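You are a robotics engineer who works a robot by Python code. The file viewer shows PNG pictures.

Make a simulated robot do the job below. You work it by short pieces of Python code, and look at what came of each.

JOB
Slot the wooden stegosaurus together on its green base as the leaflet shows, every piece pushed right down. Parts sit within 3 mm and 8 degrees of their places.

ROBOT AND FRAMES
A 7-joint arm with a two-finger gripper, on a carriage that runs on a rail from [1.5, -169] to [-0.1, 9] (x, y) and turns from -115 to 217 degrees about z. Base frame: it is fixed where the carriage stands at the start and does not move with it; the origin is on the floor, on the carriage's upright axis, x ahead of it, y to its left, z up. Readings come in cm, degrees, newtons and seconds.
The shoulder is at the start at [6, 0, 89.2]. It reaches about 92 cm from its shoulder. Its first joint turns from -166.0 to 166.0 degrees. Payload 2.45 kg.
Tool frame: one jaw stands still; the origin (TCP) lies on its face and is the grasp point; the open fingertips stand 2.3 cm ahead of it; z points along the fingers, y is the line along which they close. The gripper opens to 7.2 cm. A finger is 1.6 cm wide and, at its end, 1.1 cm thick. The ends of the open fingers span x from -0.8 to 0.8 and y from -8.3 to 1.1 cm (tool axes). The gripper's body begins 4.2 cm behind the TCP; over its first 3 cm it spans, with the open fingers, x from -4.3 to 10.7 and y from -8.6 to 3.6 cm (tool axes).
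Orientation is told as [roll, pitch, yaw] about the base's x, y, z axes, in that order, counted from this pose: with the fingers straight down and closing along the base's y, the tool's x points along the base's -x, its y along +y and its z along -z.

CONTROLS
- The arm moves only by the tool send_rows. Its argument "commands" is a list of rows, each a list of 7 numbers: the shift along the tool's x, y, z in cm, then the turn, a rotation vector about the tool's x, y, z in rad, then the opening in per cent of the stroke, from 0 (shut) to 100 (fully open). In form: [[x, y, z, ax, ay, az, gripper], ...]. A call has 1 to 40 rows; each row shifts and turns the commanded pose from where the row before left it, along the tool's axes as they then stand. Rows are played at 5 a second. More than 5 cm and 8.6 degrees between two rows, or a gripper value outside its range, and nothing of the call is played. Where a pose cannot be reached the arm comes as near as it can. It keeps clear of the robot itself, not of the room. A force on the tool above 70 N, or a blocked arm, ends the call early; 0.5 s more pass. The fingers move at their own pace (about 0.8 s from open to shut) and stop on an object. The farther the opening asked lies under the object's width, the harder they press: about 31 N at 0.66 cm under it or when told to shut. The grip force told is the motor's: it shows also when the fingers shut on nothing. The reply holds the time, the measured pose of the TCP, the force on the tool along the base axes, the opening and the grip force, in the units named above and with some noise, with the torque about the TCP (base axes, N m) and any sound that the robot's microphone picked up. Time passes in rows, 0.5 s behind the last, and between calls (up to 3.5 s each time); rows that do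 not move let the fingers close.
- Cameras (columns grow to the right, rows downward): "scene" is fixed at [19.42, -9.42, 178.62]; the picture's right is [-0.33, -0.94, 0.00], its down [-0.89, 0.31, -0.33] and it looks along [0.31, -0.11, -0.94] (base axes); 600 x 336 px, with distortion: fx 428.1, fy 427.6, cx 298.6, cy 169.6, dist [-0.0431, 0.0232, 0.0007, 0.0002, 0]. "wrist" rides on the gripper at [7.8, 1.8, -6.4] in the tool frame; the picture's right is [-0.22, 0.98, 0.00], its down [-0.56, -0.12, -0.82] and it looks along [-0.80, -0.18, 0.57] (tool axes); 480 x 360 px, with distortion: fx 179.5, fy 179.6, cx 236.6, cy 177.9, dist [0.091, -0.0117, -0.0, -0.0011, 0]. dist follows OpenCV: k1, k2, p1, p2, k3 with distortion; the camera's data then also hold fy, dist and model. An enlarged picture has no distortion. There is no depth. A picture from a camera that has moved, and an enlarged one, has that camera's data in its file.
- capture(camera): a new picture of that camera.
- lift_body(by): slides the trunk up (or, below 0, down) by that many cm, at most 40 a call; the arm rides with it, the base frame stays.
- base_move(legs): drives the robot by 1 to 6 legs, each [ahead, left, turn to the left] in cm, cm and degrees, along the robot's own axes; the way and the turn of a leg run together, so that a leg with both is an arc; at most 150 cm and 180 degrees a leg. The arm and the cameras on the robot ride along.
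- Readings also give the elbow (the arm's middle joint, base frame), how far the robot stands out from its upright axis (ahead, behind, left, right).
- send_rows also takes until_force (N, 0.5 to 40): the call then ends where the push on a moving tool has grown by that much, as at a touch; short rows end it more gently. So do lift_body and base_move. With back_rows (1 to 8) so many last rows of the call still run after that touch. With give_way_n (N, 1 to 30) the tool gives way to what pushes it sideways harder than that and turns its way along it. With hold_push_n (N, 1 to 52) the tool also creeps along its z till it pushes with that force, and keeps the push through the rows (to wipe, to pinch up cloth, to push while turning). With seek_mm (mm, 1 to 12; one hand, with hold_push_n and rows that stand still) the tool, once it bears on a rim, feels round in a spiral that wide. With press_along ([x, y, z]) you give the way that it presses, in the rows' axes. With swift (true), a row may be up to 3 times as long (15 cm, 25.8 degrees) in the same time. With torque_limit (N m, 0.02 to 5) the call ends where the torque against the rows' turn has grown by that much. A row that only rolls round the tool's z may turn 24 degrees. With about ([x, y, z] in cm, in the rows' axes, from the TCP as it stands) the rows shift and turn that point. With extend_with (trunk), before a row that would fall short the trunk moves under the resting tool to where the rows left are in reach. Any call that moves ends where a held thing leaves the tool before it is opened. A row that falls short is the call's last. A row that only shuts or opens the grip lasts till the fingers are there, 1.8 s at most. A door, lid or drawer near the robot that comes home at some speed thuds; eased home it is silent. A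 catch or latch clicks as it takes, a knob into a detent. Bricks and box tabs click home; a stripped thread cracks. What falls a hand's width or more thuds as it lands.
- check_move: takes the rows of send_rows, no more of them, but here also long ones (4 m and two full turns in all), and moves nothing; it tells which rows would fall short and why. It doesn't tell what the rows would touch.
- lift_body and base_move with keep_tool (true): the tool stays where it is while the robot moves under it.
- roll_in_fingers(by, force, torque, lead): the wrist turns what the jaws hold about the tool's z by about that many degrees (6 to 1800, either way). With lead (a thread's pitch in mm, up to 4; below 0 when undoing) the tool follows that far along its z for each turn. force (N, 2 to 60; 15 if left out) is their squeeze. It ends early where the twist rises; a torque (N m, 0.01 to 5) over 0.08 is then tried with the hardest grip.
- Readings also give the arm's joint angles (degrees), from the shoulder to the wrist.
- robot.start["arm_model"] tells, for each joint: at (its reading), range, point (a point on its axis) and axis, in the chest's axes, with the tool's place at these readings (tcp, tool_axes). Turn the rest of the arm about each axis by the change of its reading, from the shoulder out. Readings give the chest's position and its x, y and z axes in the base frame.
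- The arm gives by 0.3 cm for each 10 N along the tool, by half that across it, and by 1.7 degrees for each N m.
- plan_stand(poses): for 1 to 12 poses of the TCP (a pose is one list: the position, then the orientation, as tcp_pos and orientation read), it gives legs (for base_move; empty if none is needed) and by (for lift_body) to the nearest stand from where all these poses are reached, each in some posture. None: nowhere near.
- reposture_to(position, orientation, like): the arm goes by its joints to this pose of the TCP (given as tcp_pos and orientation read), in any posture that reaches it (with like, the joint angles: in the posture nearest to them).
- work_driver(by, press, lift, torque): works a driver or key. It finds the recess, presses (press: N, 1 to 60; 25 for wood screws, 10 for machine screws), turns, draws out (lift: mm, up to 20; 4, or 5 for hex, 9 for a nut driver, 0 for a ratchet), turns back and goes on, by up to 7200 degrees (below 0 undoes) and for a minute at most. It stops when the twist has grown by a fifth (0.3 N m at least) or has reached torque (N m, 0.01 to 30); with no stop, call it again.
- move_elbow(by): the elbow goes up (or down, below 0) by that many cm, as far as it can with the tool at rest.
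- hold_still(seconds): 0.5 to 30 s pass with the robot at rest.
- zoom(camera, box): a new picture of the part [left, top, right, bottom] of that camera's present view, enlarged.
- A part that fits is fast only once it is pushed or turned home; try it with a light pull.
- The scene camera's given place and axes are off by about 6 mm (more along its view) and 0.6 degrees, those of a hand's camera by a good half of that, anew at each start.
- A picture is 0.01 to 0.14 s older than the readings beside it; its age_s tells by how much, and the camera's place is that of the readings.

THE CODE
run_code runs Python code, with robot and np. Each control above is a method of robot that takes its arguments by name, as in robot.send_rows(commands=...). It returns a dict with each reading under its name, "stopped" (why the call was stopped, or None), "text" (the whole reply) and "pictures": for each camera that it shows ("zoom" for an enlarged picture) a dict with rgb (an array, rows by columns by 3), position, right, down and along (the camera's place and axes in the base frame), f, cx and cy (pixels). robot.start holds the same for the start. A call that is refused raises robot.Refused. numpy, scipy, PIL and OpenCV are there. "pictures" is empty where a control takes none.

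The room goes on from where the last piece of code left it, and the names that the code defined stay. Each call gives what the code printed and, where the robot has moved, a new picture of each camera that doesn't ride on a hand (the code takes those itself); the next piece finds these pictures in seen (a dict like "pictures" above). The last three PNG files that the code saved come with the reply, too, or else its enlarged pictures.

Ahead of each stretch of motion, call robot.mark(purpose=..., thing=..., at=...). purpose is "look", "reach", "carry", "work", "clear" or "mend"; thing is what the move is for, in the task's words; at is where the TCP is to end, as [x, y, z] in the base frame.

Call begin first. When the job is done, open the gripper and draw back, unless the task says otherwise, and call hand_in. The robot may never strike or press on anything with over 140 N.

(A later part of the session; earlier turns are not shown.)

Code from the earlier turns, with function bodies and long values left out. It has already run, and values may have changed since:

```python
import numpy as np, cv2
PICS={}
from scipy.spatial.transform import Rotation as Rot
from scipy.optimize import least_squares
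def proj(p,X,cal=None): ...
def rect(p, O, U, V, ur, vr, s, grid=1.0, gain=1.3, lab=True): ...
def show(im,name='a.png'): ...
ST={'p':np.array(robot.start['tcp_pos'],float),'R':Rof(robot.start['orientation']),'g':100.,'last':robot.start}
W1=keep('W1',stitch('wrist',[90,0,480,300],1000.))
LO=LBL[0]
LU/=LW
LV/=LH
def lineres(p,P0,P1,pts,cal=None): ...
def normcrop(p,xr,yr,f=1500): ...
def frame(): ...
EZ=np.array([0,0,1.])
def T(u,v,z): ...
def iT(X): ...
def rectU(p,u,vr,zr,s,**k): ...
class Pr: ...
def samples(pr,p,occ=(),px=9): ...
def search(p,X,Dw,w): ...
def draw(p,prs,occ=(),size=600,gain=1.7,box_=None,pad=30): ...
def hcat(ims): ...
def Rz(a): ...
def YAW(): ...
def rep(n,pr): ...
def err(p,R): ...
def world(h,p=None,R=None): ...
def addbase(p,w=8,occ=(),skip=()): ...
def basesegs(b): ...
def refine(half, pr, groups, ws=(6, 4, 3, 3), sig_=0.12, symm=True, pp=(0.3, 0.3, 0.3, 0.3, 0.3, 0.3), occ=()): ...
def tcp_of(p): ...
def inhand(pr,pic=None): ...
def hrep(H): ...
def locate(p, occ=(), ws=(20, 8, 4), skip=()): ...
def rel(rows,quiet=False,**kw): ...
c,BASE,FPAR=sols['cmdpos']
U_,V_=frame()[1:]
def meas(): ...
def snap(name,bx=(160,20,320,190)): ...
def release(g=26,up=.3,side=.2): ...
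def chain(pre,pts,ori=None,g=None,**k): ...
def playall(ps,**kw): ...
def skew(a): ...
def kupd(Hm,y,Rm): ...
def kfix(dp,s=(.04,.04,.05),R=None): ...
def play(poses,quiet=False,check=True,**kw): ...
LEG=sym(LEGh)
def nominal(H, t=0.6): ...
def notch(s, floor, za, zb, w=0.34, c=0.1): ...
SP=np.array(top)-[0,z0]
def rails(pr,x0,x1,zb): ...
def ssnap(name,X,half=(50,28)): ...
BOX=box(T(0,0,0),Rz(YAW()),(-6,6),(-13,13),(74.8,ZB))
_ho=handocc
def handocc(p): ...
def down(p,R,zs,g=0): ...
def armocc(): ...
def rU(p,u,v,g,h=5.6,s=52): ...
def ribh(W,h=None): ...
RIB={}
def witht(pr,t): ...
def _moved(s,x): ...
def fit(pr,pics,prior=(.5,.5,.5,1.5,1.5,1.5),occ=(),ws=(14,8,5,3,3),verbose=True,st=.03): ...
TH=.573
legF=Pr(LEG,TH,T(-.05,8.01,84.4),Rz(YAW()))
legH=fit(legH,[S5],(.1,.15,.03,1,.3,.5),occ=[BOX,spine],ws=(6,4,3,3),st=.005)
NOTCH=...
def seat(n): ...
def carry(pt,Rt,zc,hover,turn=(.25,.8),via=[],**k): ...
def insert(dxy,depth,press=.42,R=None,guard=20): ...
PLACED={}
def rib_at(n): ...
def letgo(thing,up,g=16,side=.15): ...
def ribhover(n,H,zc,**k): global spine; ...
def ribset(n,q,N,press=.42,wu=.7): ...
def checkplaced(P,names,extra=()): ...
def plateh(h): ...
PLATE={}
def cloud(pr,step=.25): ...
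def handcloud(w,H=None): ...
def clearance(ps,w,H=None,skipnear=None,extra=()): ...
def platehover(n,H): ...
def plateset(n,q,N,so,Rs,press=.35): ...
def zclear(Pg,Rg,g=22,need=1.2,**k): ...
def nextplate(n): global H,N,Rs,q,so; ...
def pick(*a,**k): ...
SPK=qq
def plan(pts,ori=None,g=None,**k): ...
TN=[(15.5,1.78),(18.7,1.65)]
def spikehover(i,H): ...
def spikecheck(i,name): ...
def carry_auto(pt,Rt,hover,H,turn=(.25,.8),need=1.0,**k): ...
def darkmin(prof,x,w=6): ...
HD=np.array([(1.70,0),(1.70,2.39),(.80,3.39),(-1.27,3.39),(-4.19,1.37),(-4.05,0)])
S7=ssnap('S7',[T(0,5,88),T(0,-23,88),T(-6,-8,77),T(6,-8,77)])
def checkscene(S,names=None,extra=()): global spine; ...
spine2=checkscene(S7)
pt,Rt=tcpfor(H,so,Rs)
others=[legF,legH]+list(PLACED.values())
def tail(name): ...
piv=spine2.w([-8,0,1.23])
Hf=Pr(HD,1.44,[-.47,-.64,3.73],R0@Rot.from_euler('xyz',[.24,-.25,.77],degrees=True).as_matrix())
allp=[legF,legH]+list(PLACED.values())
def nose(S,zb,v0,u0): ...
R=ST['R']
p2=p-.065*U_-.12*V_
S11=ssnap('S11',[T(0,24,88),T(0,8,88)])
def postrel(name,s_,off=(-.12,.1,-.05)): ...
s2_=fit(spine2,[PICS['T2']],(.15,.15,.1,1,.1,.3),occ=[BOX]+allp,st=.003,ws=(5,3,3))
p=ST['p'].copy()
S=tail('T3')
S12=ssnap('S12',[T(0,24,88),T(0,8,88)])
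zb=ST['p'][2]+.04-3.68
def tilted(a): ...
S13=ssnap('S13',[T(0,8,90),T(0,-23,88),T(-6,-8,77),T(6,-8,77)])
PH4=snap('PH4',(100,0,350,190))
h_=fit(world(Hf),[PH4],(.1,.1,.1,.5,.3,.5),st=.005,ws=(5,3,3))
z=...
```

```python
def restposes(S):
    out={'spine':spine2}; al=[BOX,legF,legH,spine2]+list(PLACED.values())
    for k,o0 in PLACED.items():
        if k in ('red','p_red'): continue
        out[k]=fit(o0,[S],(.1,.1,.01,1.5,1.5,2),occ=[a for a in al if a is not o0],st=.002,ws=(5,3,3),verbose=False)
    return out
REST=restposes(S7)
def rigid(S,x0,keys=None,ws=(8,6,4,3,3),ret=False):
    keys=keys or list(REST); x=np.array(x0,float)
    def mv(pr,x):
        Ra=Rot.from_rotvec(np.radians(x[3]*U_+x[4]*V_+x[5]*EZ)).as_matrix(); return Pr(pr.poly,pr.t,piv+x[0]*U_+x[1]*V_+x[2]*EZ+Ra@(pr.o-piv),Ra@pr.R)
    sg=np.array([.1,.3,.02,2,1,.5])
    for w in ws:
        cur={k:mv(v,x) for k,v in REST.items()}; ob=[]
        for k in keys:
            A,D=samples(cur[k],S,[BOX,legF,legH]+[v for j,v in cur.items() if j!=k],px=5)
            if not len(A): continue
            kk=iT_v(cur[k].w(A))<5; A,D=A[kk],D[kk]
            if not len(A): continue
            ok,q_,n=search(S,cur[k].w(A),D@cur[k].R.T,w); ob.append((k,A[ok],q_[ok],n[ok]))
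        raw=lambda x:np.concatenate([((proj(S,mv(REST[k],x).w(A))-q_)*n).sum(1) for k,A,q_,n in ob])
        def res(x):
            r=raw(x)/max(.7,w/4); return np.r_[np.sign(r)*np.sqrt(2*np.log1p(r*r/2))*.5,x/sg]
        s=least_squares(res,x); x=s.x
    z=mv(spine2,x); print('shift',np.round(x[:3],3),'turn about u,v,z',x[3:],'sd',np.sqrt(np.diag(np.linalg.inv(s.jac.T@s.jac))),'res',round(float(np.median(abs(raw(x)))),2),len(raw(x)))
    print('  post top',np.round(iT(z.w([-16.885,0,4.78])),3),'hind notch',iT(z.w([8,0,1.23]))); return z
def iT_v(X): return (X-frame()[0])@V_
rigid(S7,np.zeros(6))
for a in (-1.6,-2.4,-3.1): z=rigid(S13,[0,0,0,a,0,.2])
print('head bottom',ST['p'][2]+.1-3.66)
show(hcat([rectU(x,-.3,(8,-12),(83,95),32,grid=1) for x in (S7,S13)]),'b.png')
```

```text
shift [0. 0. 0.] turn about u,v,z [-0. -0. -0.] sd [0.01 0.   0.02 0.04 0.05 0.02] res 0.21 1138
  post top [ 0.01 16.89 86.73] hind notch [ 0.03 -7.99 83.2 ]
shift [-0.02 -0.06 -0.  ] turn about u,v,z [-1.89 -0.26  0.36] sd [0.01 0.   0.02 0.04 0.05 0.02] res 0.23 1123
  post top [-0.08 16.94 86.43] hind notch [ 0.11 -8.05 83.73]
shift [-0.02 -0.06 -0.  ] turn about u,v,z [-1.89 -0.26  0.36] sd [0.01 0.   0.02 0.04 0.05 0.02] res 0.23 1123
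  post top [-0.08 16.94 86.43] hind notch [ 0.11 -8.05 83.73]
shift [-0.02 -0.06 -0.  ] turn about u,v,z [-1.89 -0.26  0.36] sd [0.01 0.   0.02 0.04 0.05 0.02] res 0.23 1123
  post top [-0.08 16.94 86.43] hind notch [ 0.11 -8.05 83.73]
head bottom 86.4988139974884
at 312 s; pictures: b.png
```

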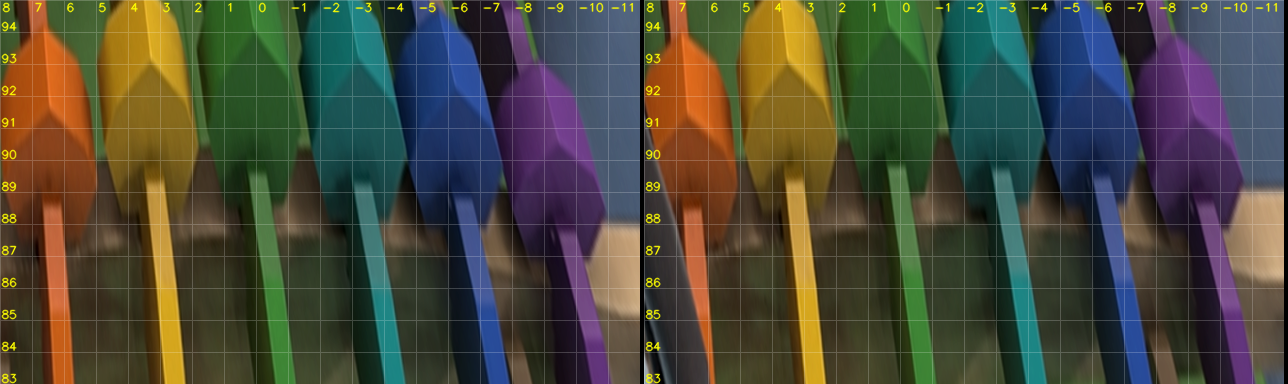

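```python
LOG=[]
def state(tag,x0):
    S=ssnap('S_'+tag,[T(0,8,90),T(0,-23,88),T(-6,-8,77),T(6,-8,77),T(0,24,88)])
    z=rigid(S,x0,ws=(8,5,3,3)); F=ST['last']['ft_force'][2]
    try: nose(S,ST['p'][2]+.1-3.66,21.1,iT(ST['p'])[0]-.55)
    except Exception as e: print(e)
    rv=np.degrees(Rot.from_matrix(z.R@spine2.R.T).as_rotvec()); LOG.append((tag,z,S)); return z,rv@U_
p=ST['p'].copy(); R=ST['R']; a=-1.5
for i in range(4):
    p0=p.copy(); p=p+.11*U_+(.1*EZ if i==0 else 0)
    r=play([(p0+(p-p0)*t,R,0) for t in (.33,.67,1,1,1)],check=False)
    z,a=state('sw%d'%i,[0,0,0,a,0,.1])
    if a>-.35 or abs(r['ft_force'][0])>3.5: break
show(np.clip(LOG[-1][2]['rgb']*1.4,0,255).astype(np.uint8))
```

```text
t 312.6 tcp [38.72, -5.37, 90.15] ori [0.1, -0.2, -90.1] F [-0.1, -0.2, 1.5] M [-0.03, 0.0, -0.01] w 1.33 ff 30.9 stop None
   | mean force: [-0.7, 0.35, 2.26]
   | joints allow a turn about the tool's z of: [70.0, -320.0]
   cmd [38.63 -5.36 90.16] [ -0.    -0.   -89.98] uvz [ 0.6  17.25 90.16]
shift [-0.04 -0.06 -0.  ] turn about u,v,z [-1.37  1.11  0.21] sd [0.01 0.   0.02 0.04 0.05 0.02] res 0.22 1133
  post top [ 0.   16.91 86.52] hind notch [ 0.05 -8.05 83.58]
nose v [21.06 21.07 21.06 21.06] u [-0.49 -0.33 -0.16  0.01]
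near bottom edge: centre u [-0.01 -0.01]
t 313.7 tcp [38.85, -5.28, 90.05] ori [0.0, -0.2, -90.1] F [-0.4, 0.4, 1.9] M [0.01, 0.02, -0.02] w 1.33 ff 30.7 stop None
   | mean force: [0.25, 0.18, 2.53]
   | joints allow a turn about the tool's z of: [70.0, -320.0]
   cmd [38.74 -5.36 90.16] [ -0.    -0.   -89.98] uvz [ 0.71 17.25 90.16]
shift [-0.05 -0.05 -0.  ] turn about u,v,z [-1.76  2.98 -0.49] sd [0.01 0.   0.02 0.04 0.06 0.02] res 0.23 1151
  post top [ 0.22 16.95 86.45] hind notch [-0.14 -8.03 83.69]
nose v [21.09 21.09 21.09 21.09] u [-0.38 -0.21 -0.05  0.12]
near bottom edge: centre u [0.19 0.18]
t 314.8 tcp [39.13, -5.39, 90.13] ori [0.0, -0.2, -90.2] F [-1.5, 0.6, 2.0] M [-0.02, 0.01, -0.03] w 1.33 ff 30.2 stop None
   | mean force: [-0.15, 0.19, 1.75]
   | joints allow a turn about the tool's z of: [70.0, -320.0]
   cmd [38.85 -5.36 90.16] [ -0.    -0.   -89.98] uvz [ 0.82 17.25 90.16]
shift [-0.05 -0.06 -0.  ] turn about u,v,z [-1.33  4.03 -0.53] sd [0.01 0.   0.02 0.04 0.06 0.02] res 0.23 1146
  post top [ 0.28 16.91 86.51] hind notch [-0.16 -8.05 83.57]
nose v [21.06 21.06 21.06 21.05] u [-0.27 -0.11  0.06  0.23]
near bottom edge: centre u [0.27 0.27]
t 316.1 tcp [39.07, -5.36, 90.04] ori [0.0, -0.2, -90.1] F [-0.1, -0.1, 0.0] M [-0.01, 0.0, 0.02] w 1.33 ff 30.2 stop None
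   | mean force: [-0.77, 0.36, 1.5]
   | joints allow a turn about the tool's z of: [70.0, -320.0]
   cmd [38.96 -5.36 90.16] [ -0.    -0.   -89.98] uvz [ 0.93 17.25 90.16]
shift [ 0.01 -0.07  0.  ] turn about u,v,z [ 0.18  3.61 -0.45] sd [0.01 0.   0.02 0.04 0.06 0.02] res 0.35 1160
  post top [ 0.31 16.81 86.75] hind notch [-0.09 -8.06 83.16]
nose v [21.02 21.01 21.01 21.01] u [-0.16  0.    0.17  0.34]
near bottom edge: centre u [0.34 0.34]
at 316 s; pictures: scene, a.png
```

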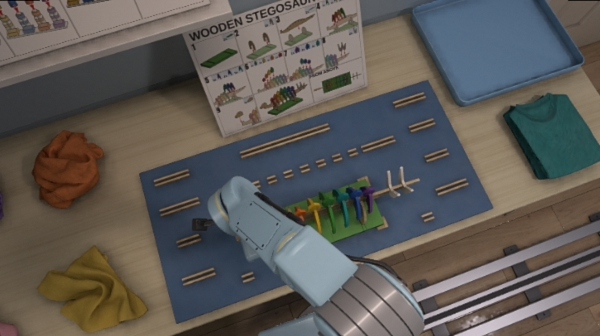

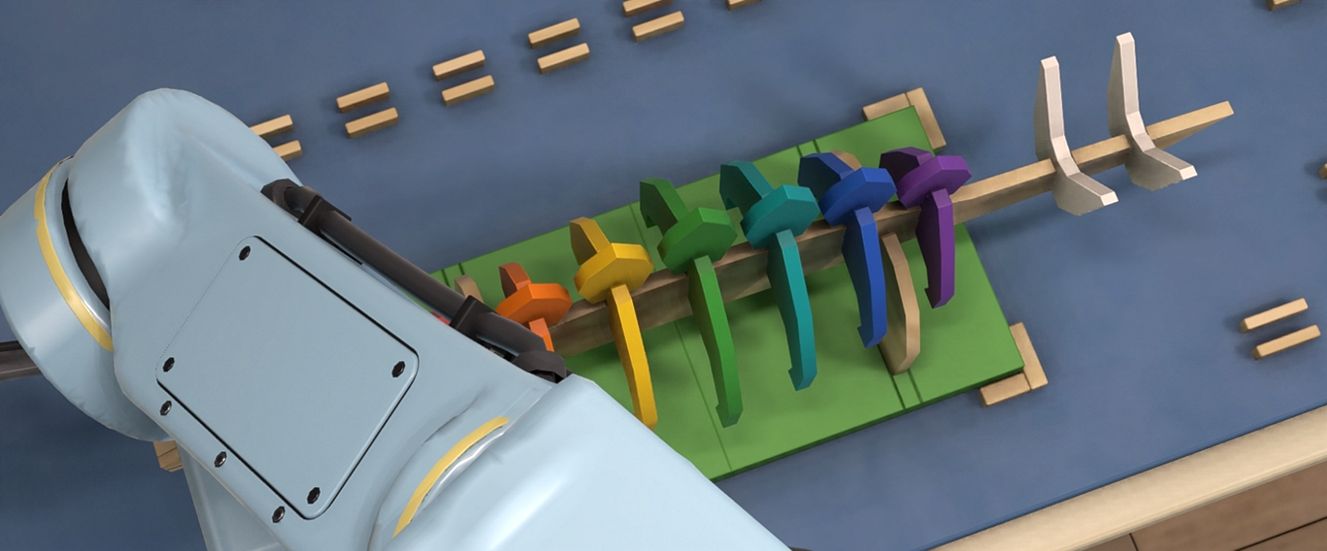

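```python
robot.mark(purpose='work',thing='push the head down onto the neck',at=(ST['p']-.3*U_-1.6*EZ).tolist())
p0=ST['p'].copy(); d=-.29*U_+.06*V_
r=play([(p0+d*t-z*EZ,R,0) for t,z in ((.25,.02),(.5,.06),(.75,.13),(1,.23),(1,.36),(1,.48),(1,.48),(1,.48))],until_force=5,check=False)
z,a=state('dn0',[0,0,0,0,0,0])
show(np.clip(LOG[-1][2]['rgb']*1.4,0,255).astype(np.uint8)[::2,::2])
```

```text
t 318.1 tcp [38.81, -5.44, 89.78] ori [0.0, -0.2, -90.1] F [-0.2, -0.1, -0.1] M [0.0, -0.01, 0.02] w 1.33 ff 31.0 stop None
   | mean force: [0.0, -0.12, 0.21]
   | joints allow a turn about the tool's z of: [70.0, -320.0]
   cmd [38.67 -5.3  89.68] [ -0.    -0.   -89.98] uvz [ 0.64 17.31 89.68]
shift [-0.05  0.01 -0.  ] turn about u,v,z [ 0.07  0.34 -0.24] sd [0.01 0.   0.02 0.04 0.06 0.02] res 0.34 1135
  post top [ 0.02 16.89 86.74] hind notch [-0.09 -7.99 83.18]
nose v [21.11 21.11 21.1  21.1 ] u [-0.45 -0.28 -0.12  0.05]
near bottom edge: centre u [0.09 0.08]
at 318 s; pictures: scene, a.png
```

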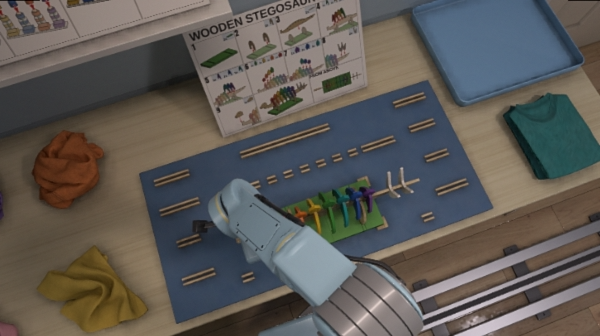

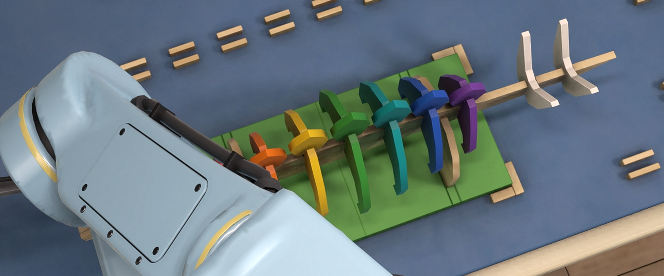

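```python
p=ST['p']-.03*U_-.01*V_
r=play(down(p,R,(.15,.35,.55,.75,.9,1.02,1.1,1.1,1.1,1.1)),until_force=4,check=False)
z,a=state('dn1',[0,0,0,0,0,0])
PH5=snap('PH5',(100,0,350,190)); h_=fit(world(Hf),[PH5],(.1,.1,.1,.5,.3,.5),st=.005,ws=(5,3,3)); hrep(inhand(h_)); d=locate(PH5,[h_,spine2]+others); print('head bottom z',ST['p'][2]+d[2]-3.66,'neck top',iT(z.w([-15.6,0,2.98])))
show(normcrop(PH5,(-.45,.35),(-.7,.3),800))
```

```text
t 320.3 tcp [38.79, -5.44, 88.69] ori [0.0, -0.2, -90.1] F [-0.3, 0.1, 2.2] M [0.02, -0.01, 0.01] w 1.33 ff 31.0 stop None
   | mean force: [-0.13, 0.31, 2.47]
   | joints allow a turn about the tool's z of: [70.0, -320.0]
   cmd [38.64 -5.31 88.58] [ -0.    -0.   -89.98] uvz [ 0.61 17.3  88.58]
shift [-0.05 -0.05 -0.  ] turn about u,v,z [-0.99  0.39 -0.27] sd [0.01 0.   0.02 0.04 0.06 0.02] res 0.35 1131
  post top [ 0.03 16.9  86.57] hind notch [-0.09 -8.04 83.47]
nose v [21.11 21.11 21.1  21.1 ] u [-0.48 -0.31 -0.15  0.02]
near bottom edge: centre u [0.09 0.09]
 fit d [ 0.01 -0.    0.  ] [-0.17 -0.14 -0.02] t 1.441 sd [0.01 0.01 0.01] [(124, 0.4)]
  in hand [-0.48 -0.64  3.73] [ 0.07 -0.39  0.75]
 true-reading [ 0.13 -0.08  0.12] [-0.02 -0.02 -0.05] {'far': (25, 0.5), 'left': (15, 0.1), 'mid': (3, 0.2)}
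head bottom z 85.03563311439486 neck top [ 0.01 15.58 84.8 ]
at 320 s; pictures: scene, a.png
```

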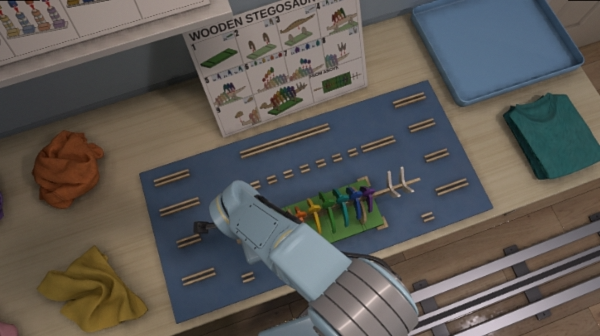

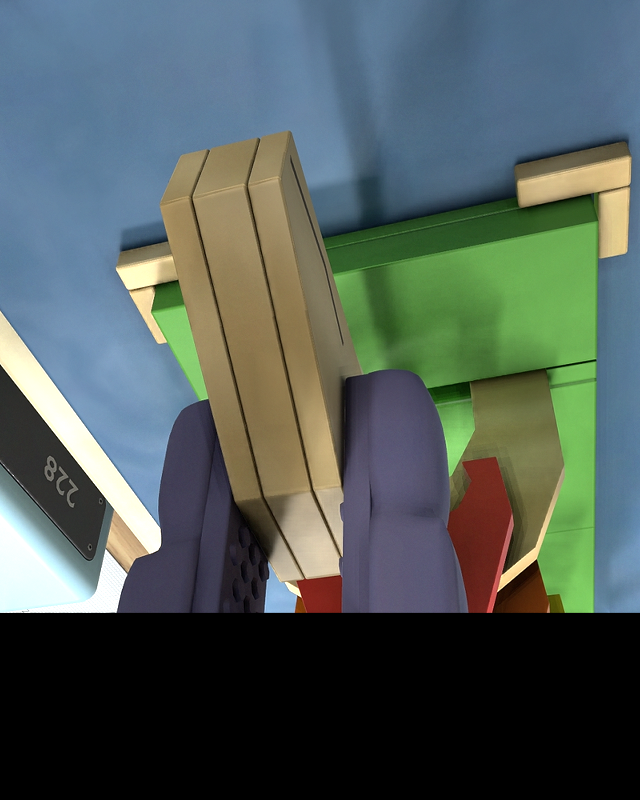

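```python
im=rect(W1,LO,LU,LV,(11.3,16.3),(4.0,7.0),260,grid=0,gain=1.7)
for x in range(0,im.shape[1],100): im[:,x]=im[:,x]*.8; cv2.putText(im,str(x),(x+2,12),0,.4,(0,0,255),1)
for y in range(0,im.shape[0],100): im[y]=im[y]*.8; cv2.putText(im,str(y),(2,y+12),0,.4,(0,0,255),1)
show(im)
```

```text
at 320 s; pictures: a.png
```

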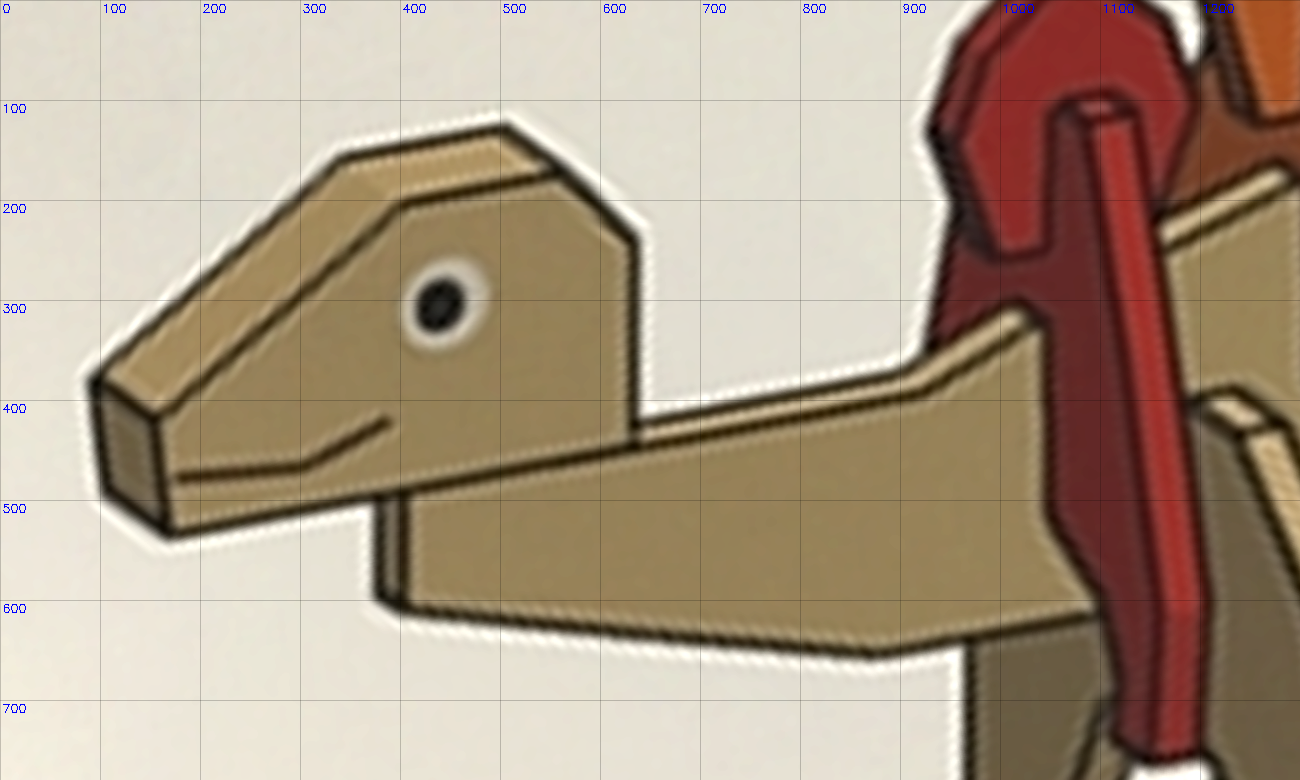

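```python
p=ST['p'].copy()
r=play([(p+z*EZ,R,0) for z in (.08,.16,.23,.23,.23)],check=False)
z,a=state('dn2',[0,0,0,0,0,0])
assert a>-.45
end=np.array([24,10,99.]); robot.mark(purpose='clear',thing='head',at=end.tolist())
p=ST['p'].copy(); y=R[:,1]
r=play([(p,R,34),(p+.25*y,R,34)],quiet=True)
p=ST['p'].copy()
ps=plan([p+[0,0,7.5],end],[0,0,-35],100,turn=(.3,1),grip=(.3,.9),rad=3,acc=.7)
PLACED['head']=Pr(HD,1.44,z.w([-16.885,0,3.18]),z.R); print(clearance(ps,2.5,None,ST['p']))
r=play(ps)
WF=snap('WF',(60,20,400,260)); show(cv2.resize(np.clip(WF['rgb']*1.5,0,255).astype(np.uint8),None,fx=.7,fy=.7,interpolation=cv2.INTER_AREA),'a.png')
SF=ssnap('SF',[T(0,8,90),T(0,-23,88),T(-6,-13,77),T(6,-13,77),T(0,23,88),T(-6,13,77),T(6,13,77)]); show(np.clip(SF['rgb']*1.4,0,255).astype(np.uint8),'b.png')
```

```text
t 321.4 tcp [38.75, -5.33, 88.87] ori [0.0, -0.2, -90.1] F [-0.1, 0.6, 0.1] M [-0.02, 0.01, 0.01] w 1.33 ff 30.8 stop None
   | mean force: [0.4, -0.01, 0.48]
   | joints allow a turn about the tool's z of: [70.0, -320.0]
   cmd [38.64 -5.31 88.81] [ -0.    -0.   -89.98] uvz [ 0.61 17.3  88.81]
shift [-0.05 -0.   -0.  ] turn about u,v,z [ 0.05  0.22 -0.22] sd [0.01 0.   0.02 0.04 0.06 0.02] res 0.34 1138
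  post top [ 0.01 16.89 86.74] hind notch [-0.08 -8.   83.18]
nose v [21.09 21.09 21.09 21.09] u [-0.48 -0.31 -0.15  0.02]
near bottom edge: centre u [0.06 0.06]
4.045645495345739
t 326.2 tcp [24.26, 10.13, 98.86] ori [-0.2, 0.0, -35.1] F [0.1, 0.0, 0.1] M [-0.02, -0.02, 0.0] w 7.16 ff 0.0 stop None
   | joints allow a turn about the tool's z of: [90.0, -250.0]
   cmd [24.02 10.01 98.99] [ -0.01  -0.   -35.01] uvz [-13.9   32.74  98.99]
at 326 s; pictures: scene, a.png, b.png
```

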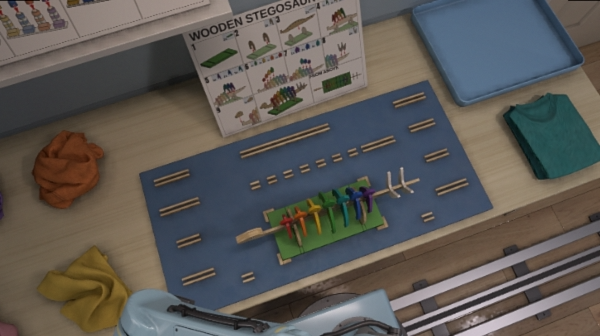

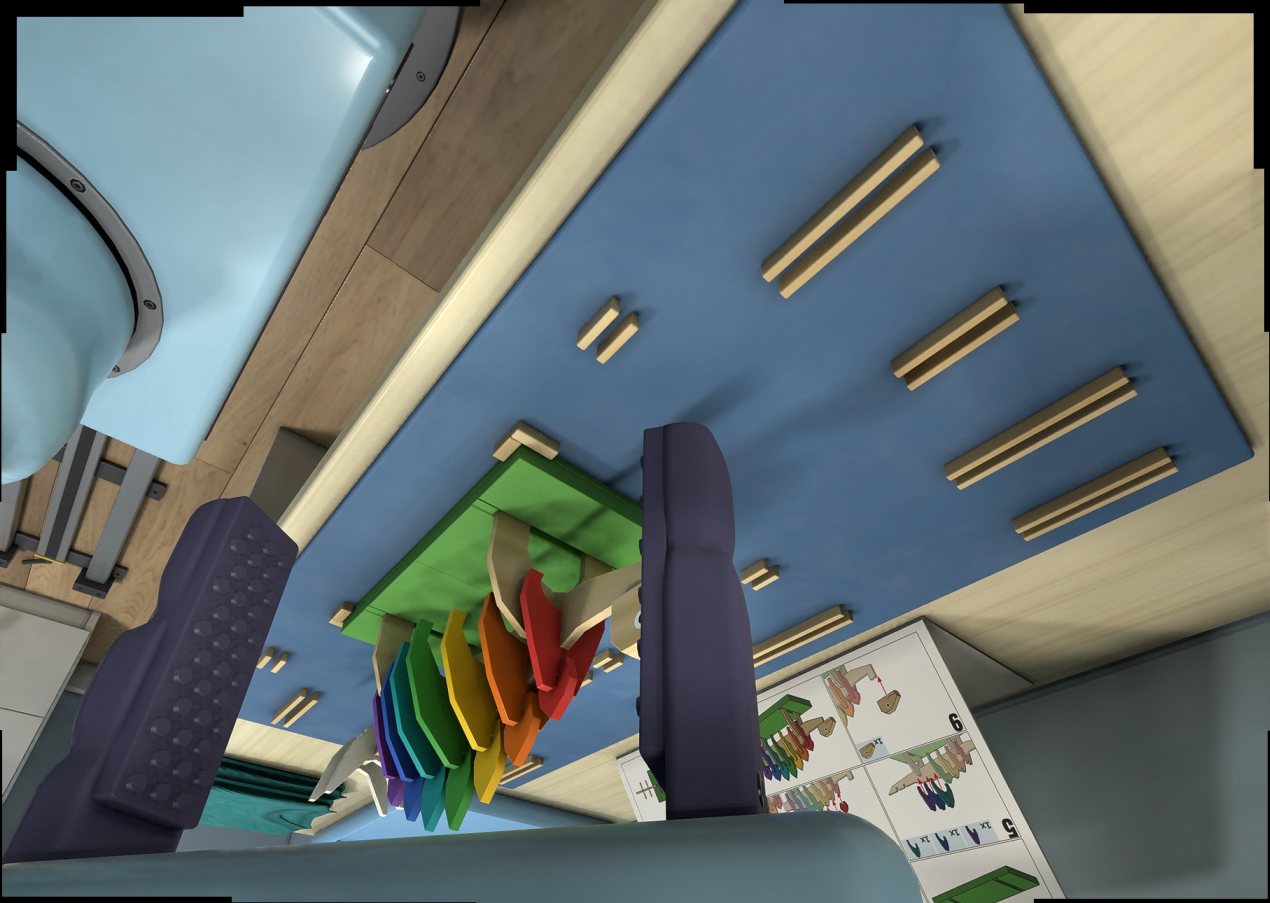

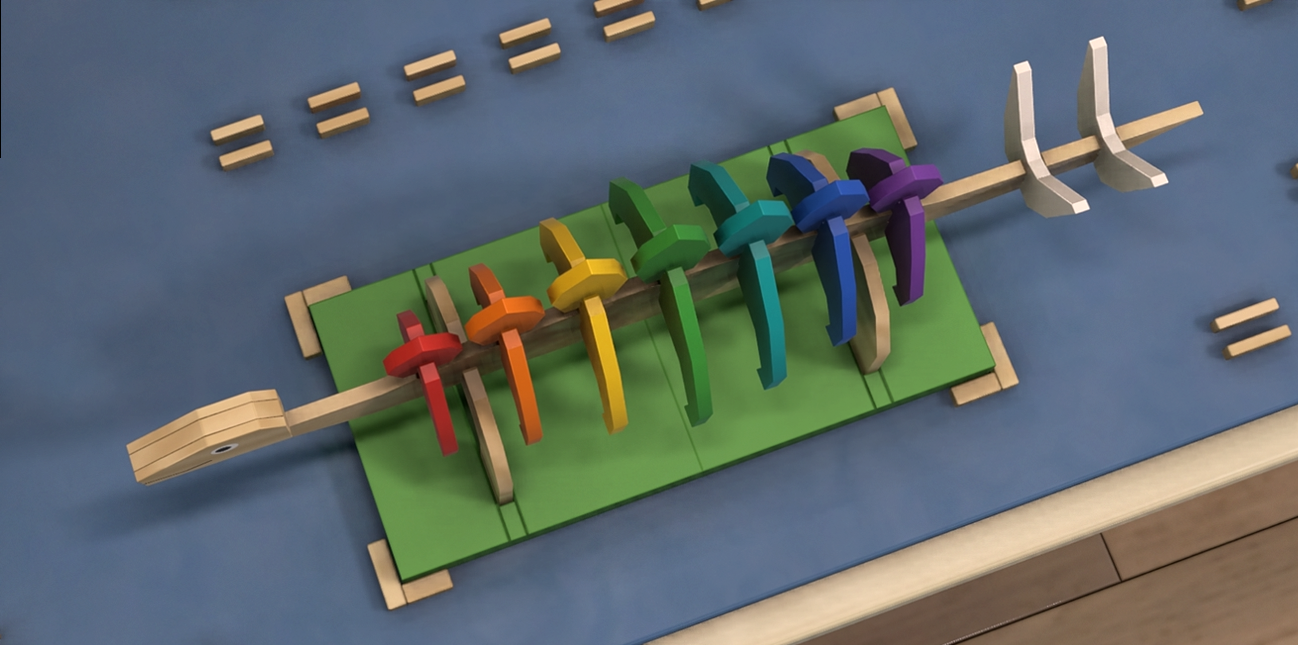

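```python
Y=YAW(); spN=Pr(SP,TH,T(0,0,81.96),Rz(Y-90)); NOM={'front leg':Pr(LEG,TH,T(0,8,84.4),Rz(Y)),'hind leg':Pr(LEG,TH,T(0,-8,84.4),Rz(Y)),'spine':spN}
for n,(s_,f) in NOTCH.items():
    NOM[n+' rib']=Pr(RIB[n].poly,TH,spN.w([-s_,0,f]),Rz(Y)); NOM[n+' plate']=Pr(PLATE[n].poly,TH,spN.w([-s_,0,f+2.67]),Rz(Y+90))
for i in (0,1): NOM['spike %d'%i]=Pr(SPK[i].poly,TH,spN.w([TN[i][0],0,TN[i][1]]),Rz(Y))
NOM['head']=Pr(HD,1.44,spN.w([-16.885,0,3.18]),Rz(Y-90))
d=locate(WF,list(NOM.values())); WF['position']=WF['position']+d; WF['tcp']=(WF['tcp'][0]+d,WF['tcp'][1])
print('base edges in scene (px)',{k:round(float(np.median(lineres(SF,*basesegs(BASE)[k],pts))),1) for _,k,pts in addbase(SF,4,list(NOM.values())) if len(pts)>4})
FIN=dict(NOM)
for it in range(2):
    for n,o0 in NOM.items():
        FIN[n]=fit(FIN[n],[SF,WF],(.15,.15,.3,2,2,3),occ=[BOX]+[v for k,v in FIN.items() if k!=n],st=.002,ws=(7,5,3,3) if it==0 else (3,3),verbose=False)
for n,o0 in NOM.items():
    z=FIN[n]; c=np.r_[o0.poly.mean(0)[0],0,o0.poly.mean(0)[1]]
    print('%-13s'%n,'mm',np.round(10*(iT(z.w(c))-iT(o0.w(c))),1),'deg %.1f'%np.degrees(Rot.from_matrix(o0.R.T@z.R).magnitude()))
show(draw(SF,list(FIN.values()),occ=[BOX],size=1300,gain=1.4),'a.png'); show(draw(WF,list(FIN.values()),occ=[BOX],size=900,gain=1.8)[::-1,::-1].copy(),'b.png')
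dif=np.abs(seen['scene']['rgb'].astype(int)-robot.start['pictures']['scene']['rgb']).sum(2).clip(0,255).astype(np.uint8); show(dif,'c.png')
```

```text
true-reading [0.27 0.03 0.12] [-0.02 -0.08  0.05] {'near': (18, 0.2), 'left': (7, 0.2), 'right': (1, 0.8), 'mid': (7, 0.1), 'eLn': (2, 0.9), 'eRn': (2, 0.3)}
base edges in scene (px) {'far': 1.5, 'near': 1.1, 'left': 0.1, 'right': 0.1, 'mid': 0.1}
front leg     mm [-0.2  0.1  0.3] deg 0.4
hind leg      mm [-0.7 -0.3  0. ] deg 0.2
spine         mm [-0.4 -0.3 -0.3] deg 0.3
red rib       mm [-0.3  0.4  0.7] deg 0.3
red plate     mm [0.3 0.2 0.9] deg 0.7
orange rib    mm [-0.4  0.3  0.6] deg 0.6
orange plate  mm [-0.4  0.2  0.7] deg 0.9
yellow rib    mm [-0.3  0.3  0.6] deg 0.5
yellow plate  mm [0.  0.4 2.3] deg 0.5
green rib     mm [-0.6  0.2  0.7] deg 0.3
green plate   mm [-0.2  0.1  1.5] deg 0.4
teal rib      mm [-0.7 -0.2  0.4] deg 0.9
teal plate    mm [-0.5 -0.5  1. ] deg 0.8
blue rib      mm [-0.3  0.1  0.2] deg 0.3
blue plate    mm [-0.1 -0.1  0.8] deg 0.5
purple rib    mm [-0.7 -0.2  0.4] deg 0.9
purple plate  mm [-0.2 -0.3  0.4] deg 1.0
spike 0       mm [-0.7 -0.6 -0.3] deg 1.3
spike 1       mm [-1.  -0.8 -0.6] deg 0.3
head          mm [0.1 0.1 1. ] deg 0.7
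at 326 s; pictures: a.png, b.png, c.png
```

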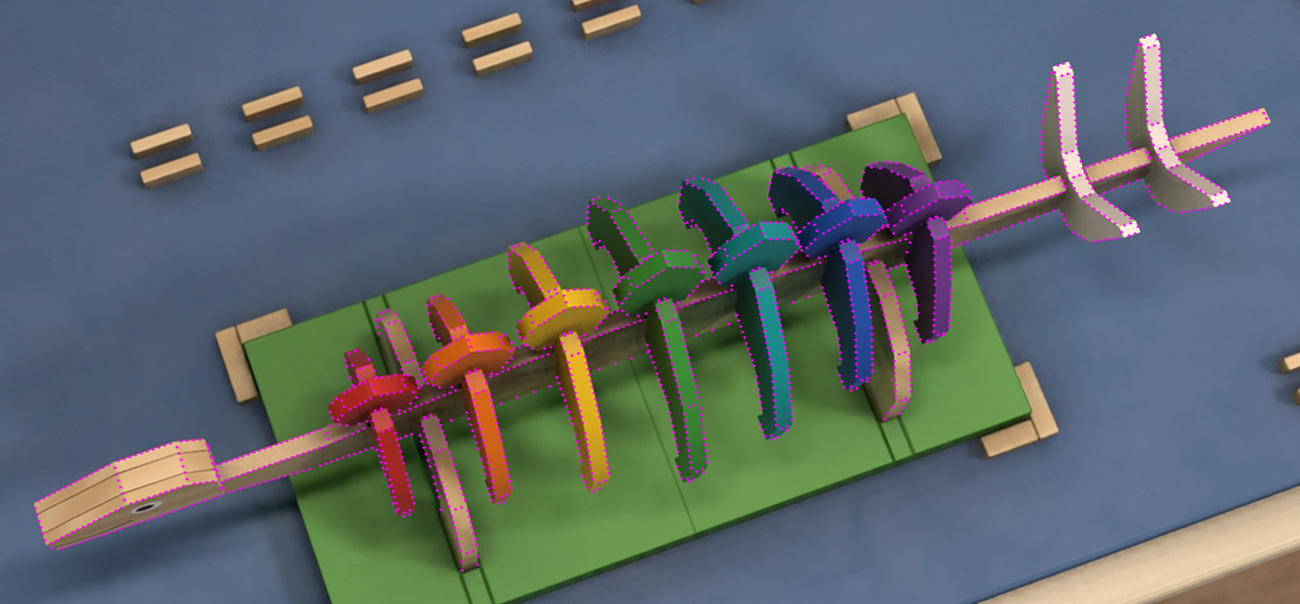

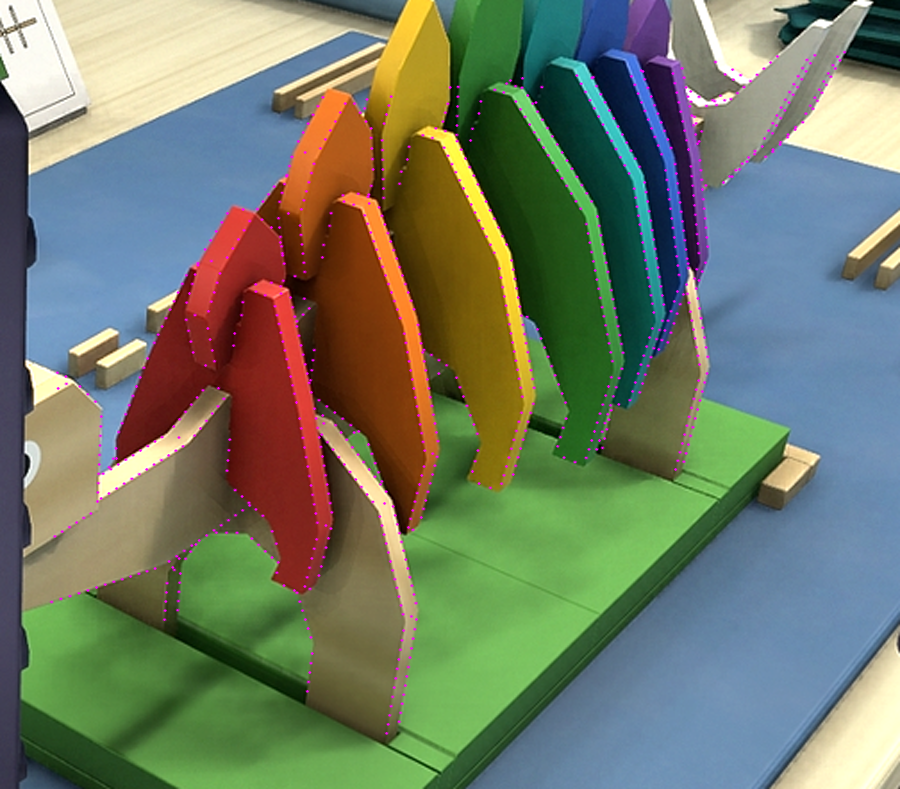

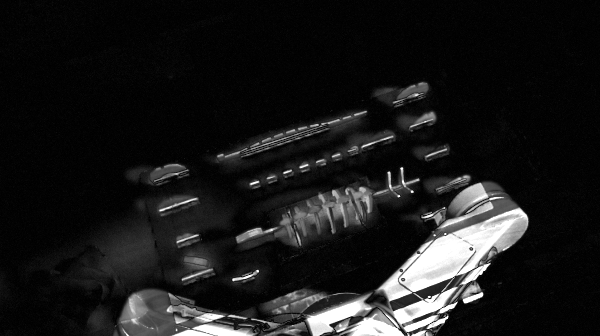

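```python
_ho_full=_ho
def _ho(p): return _ho_full(p)[:2]
ims=[]
for n in NOTCH:
    k=n+' plate'; rb=FIN[n+' rib']; want=Pr(NOM[k].poly,TH,rb.w([0,0,2.67]),NOM[k].R)
    z=fit(want,[SF,WF],(.1,.1,.3,2,2,3),occ=[BOX]+[v for j,v in FIN.items() if j!=k],st=.002,ws=(7,5,3,3),verbose=False); FIN[k]=z
    print('%-13s'%k,'from its place, mm',np.round(10*(iT(z.o)-iT(NOM[k].o)),1),' above its rib seat, mm',round(10*(z.o[2]-want.o[2]),1))
show(draw(WF,[FIN[n+' plate'] for n in NOTCH],occ=[v for j,v in FIN.items() if 'plate' not in j],size=1000,gain=2)[::-1,::-1].copy())
```

```text
red plate     from its place, mm [0.2 0.3 0.9]  above its rib seat, mm 0.2
orange plate  from its place, mm [-0.4  0.3  0.9]  above its rib seat, mm 0.2
yellow plate  from its place, mm [0.1 0.3 1.6]  above its rib seat, mm 1.0
green plate   from its place, mm [-0.2  0.   1. ]  above its rib seat, mm 0.3
teal plate    from its place, mm [-0.6 -0.6  1. ]  above its rib seat, mm 0.5
blue plate    from its place, mm [-0.2 -0.1  0.8]  above its rib seat, mm 0.6
purple plate  from its place, mm [-0.3 -0.2  0.5]  above its rib seat, mm 0.1
at 326 s; pictures: a.png
```

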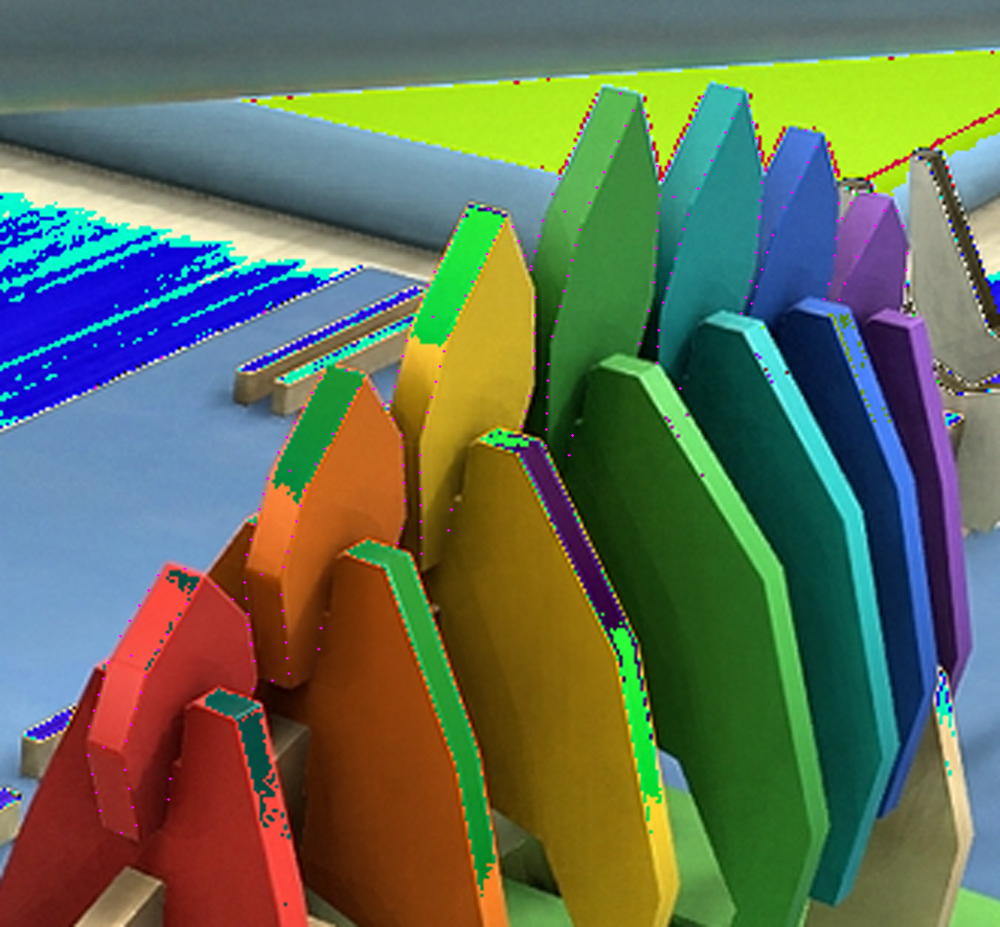

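Request:
hand_in()

```text
Handed in.
```

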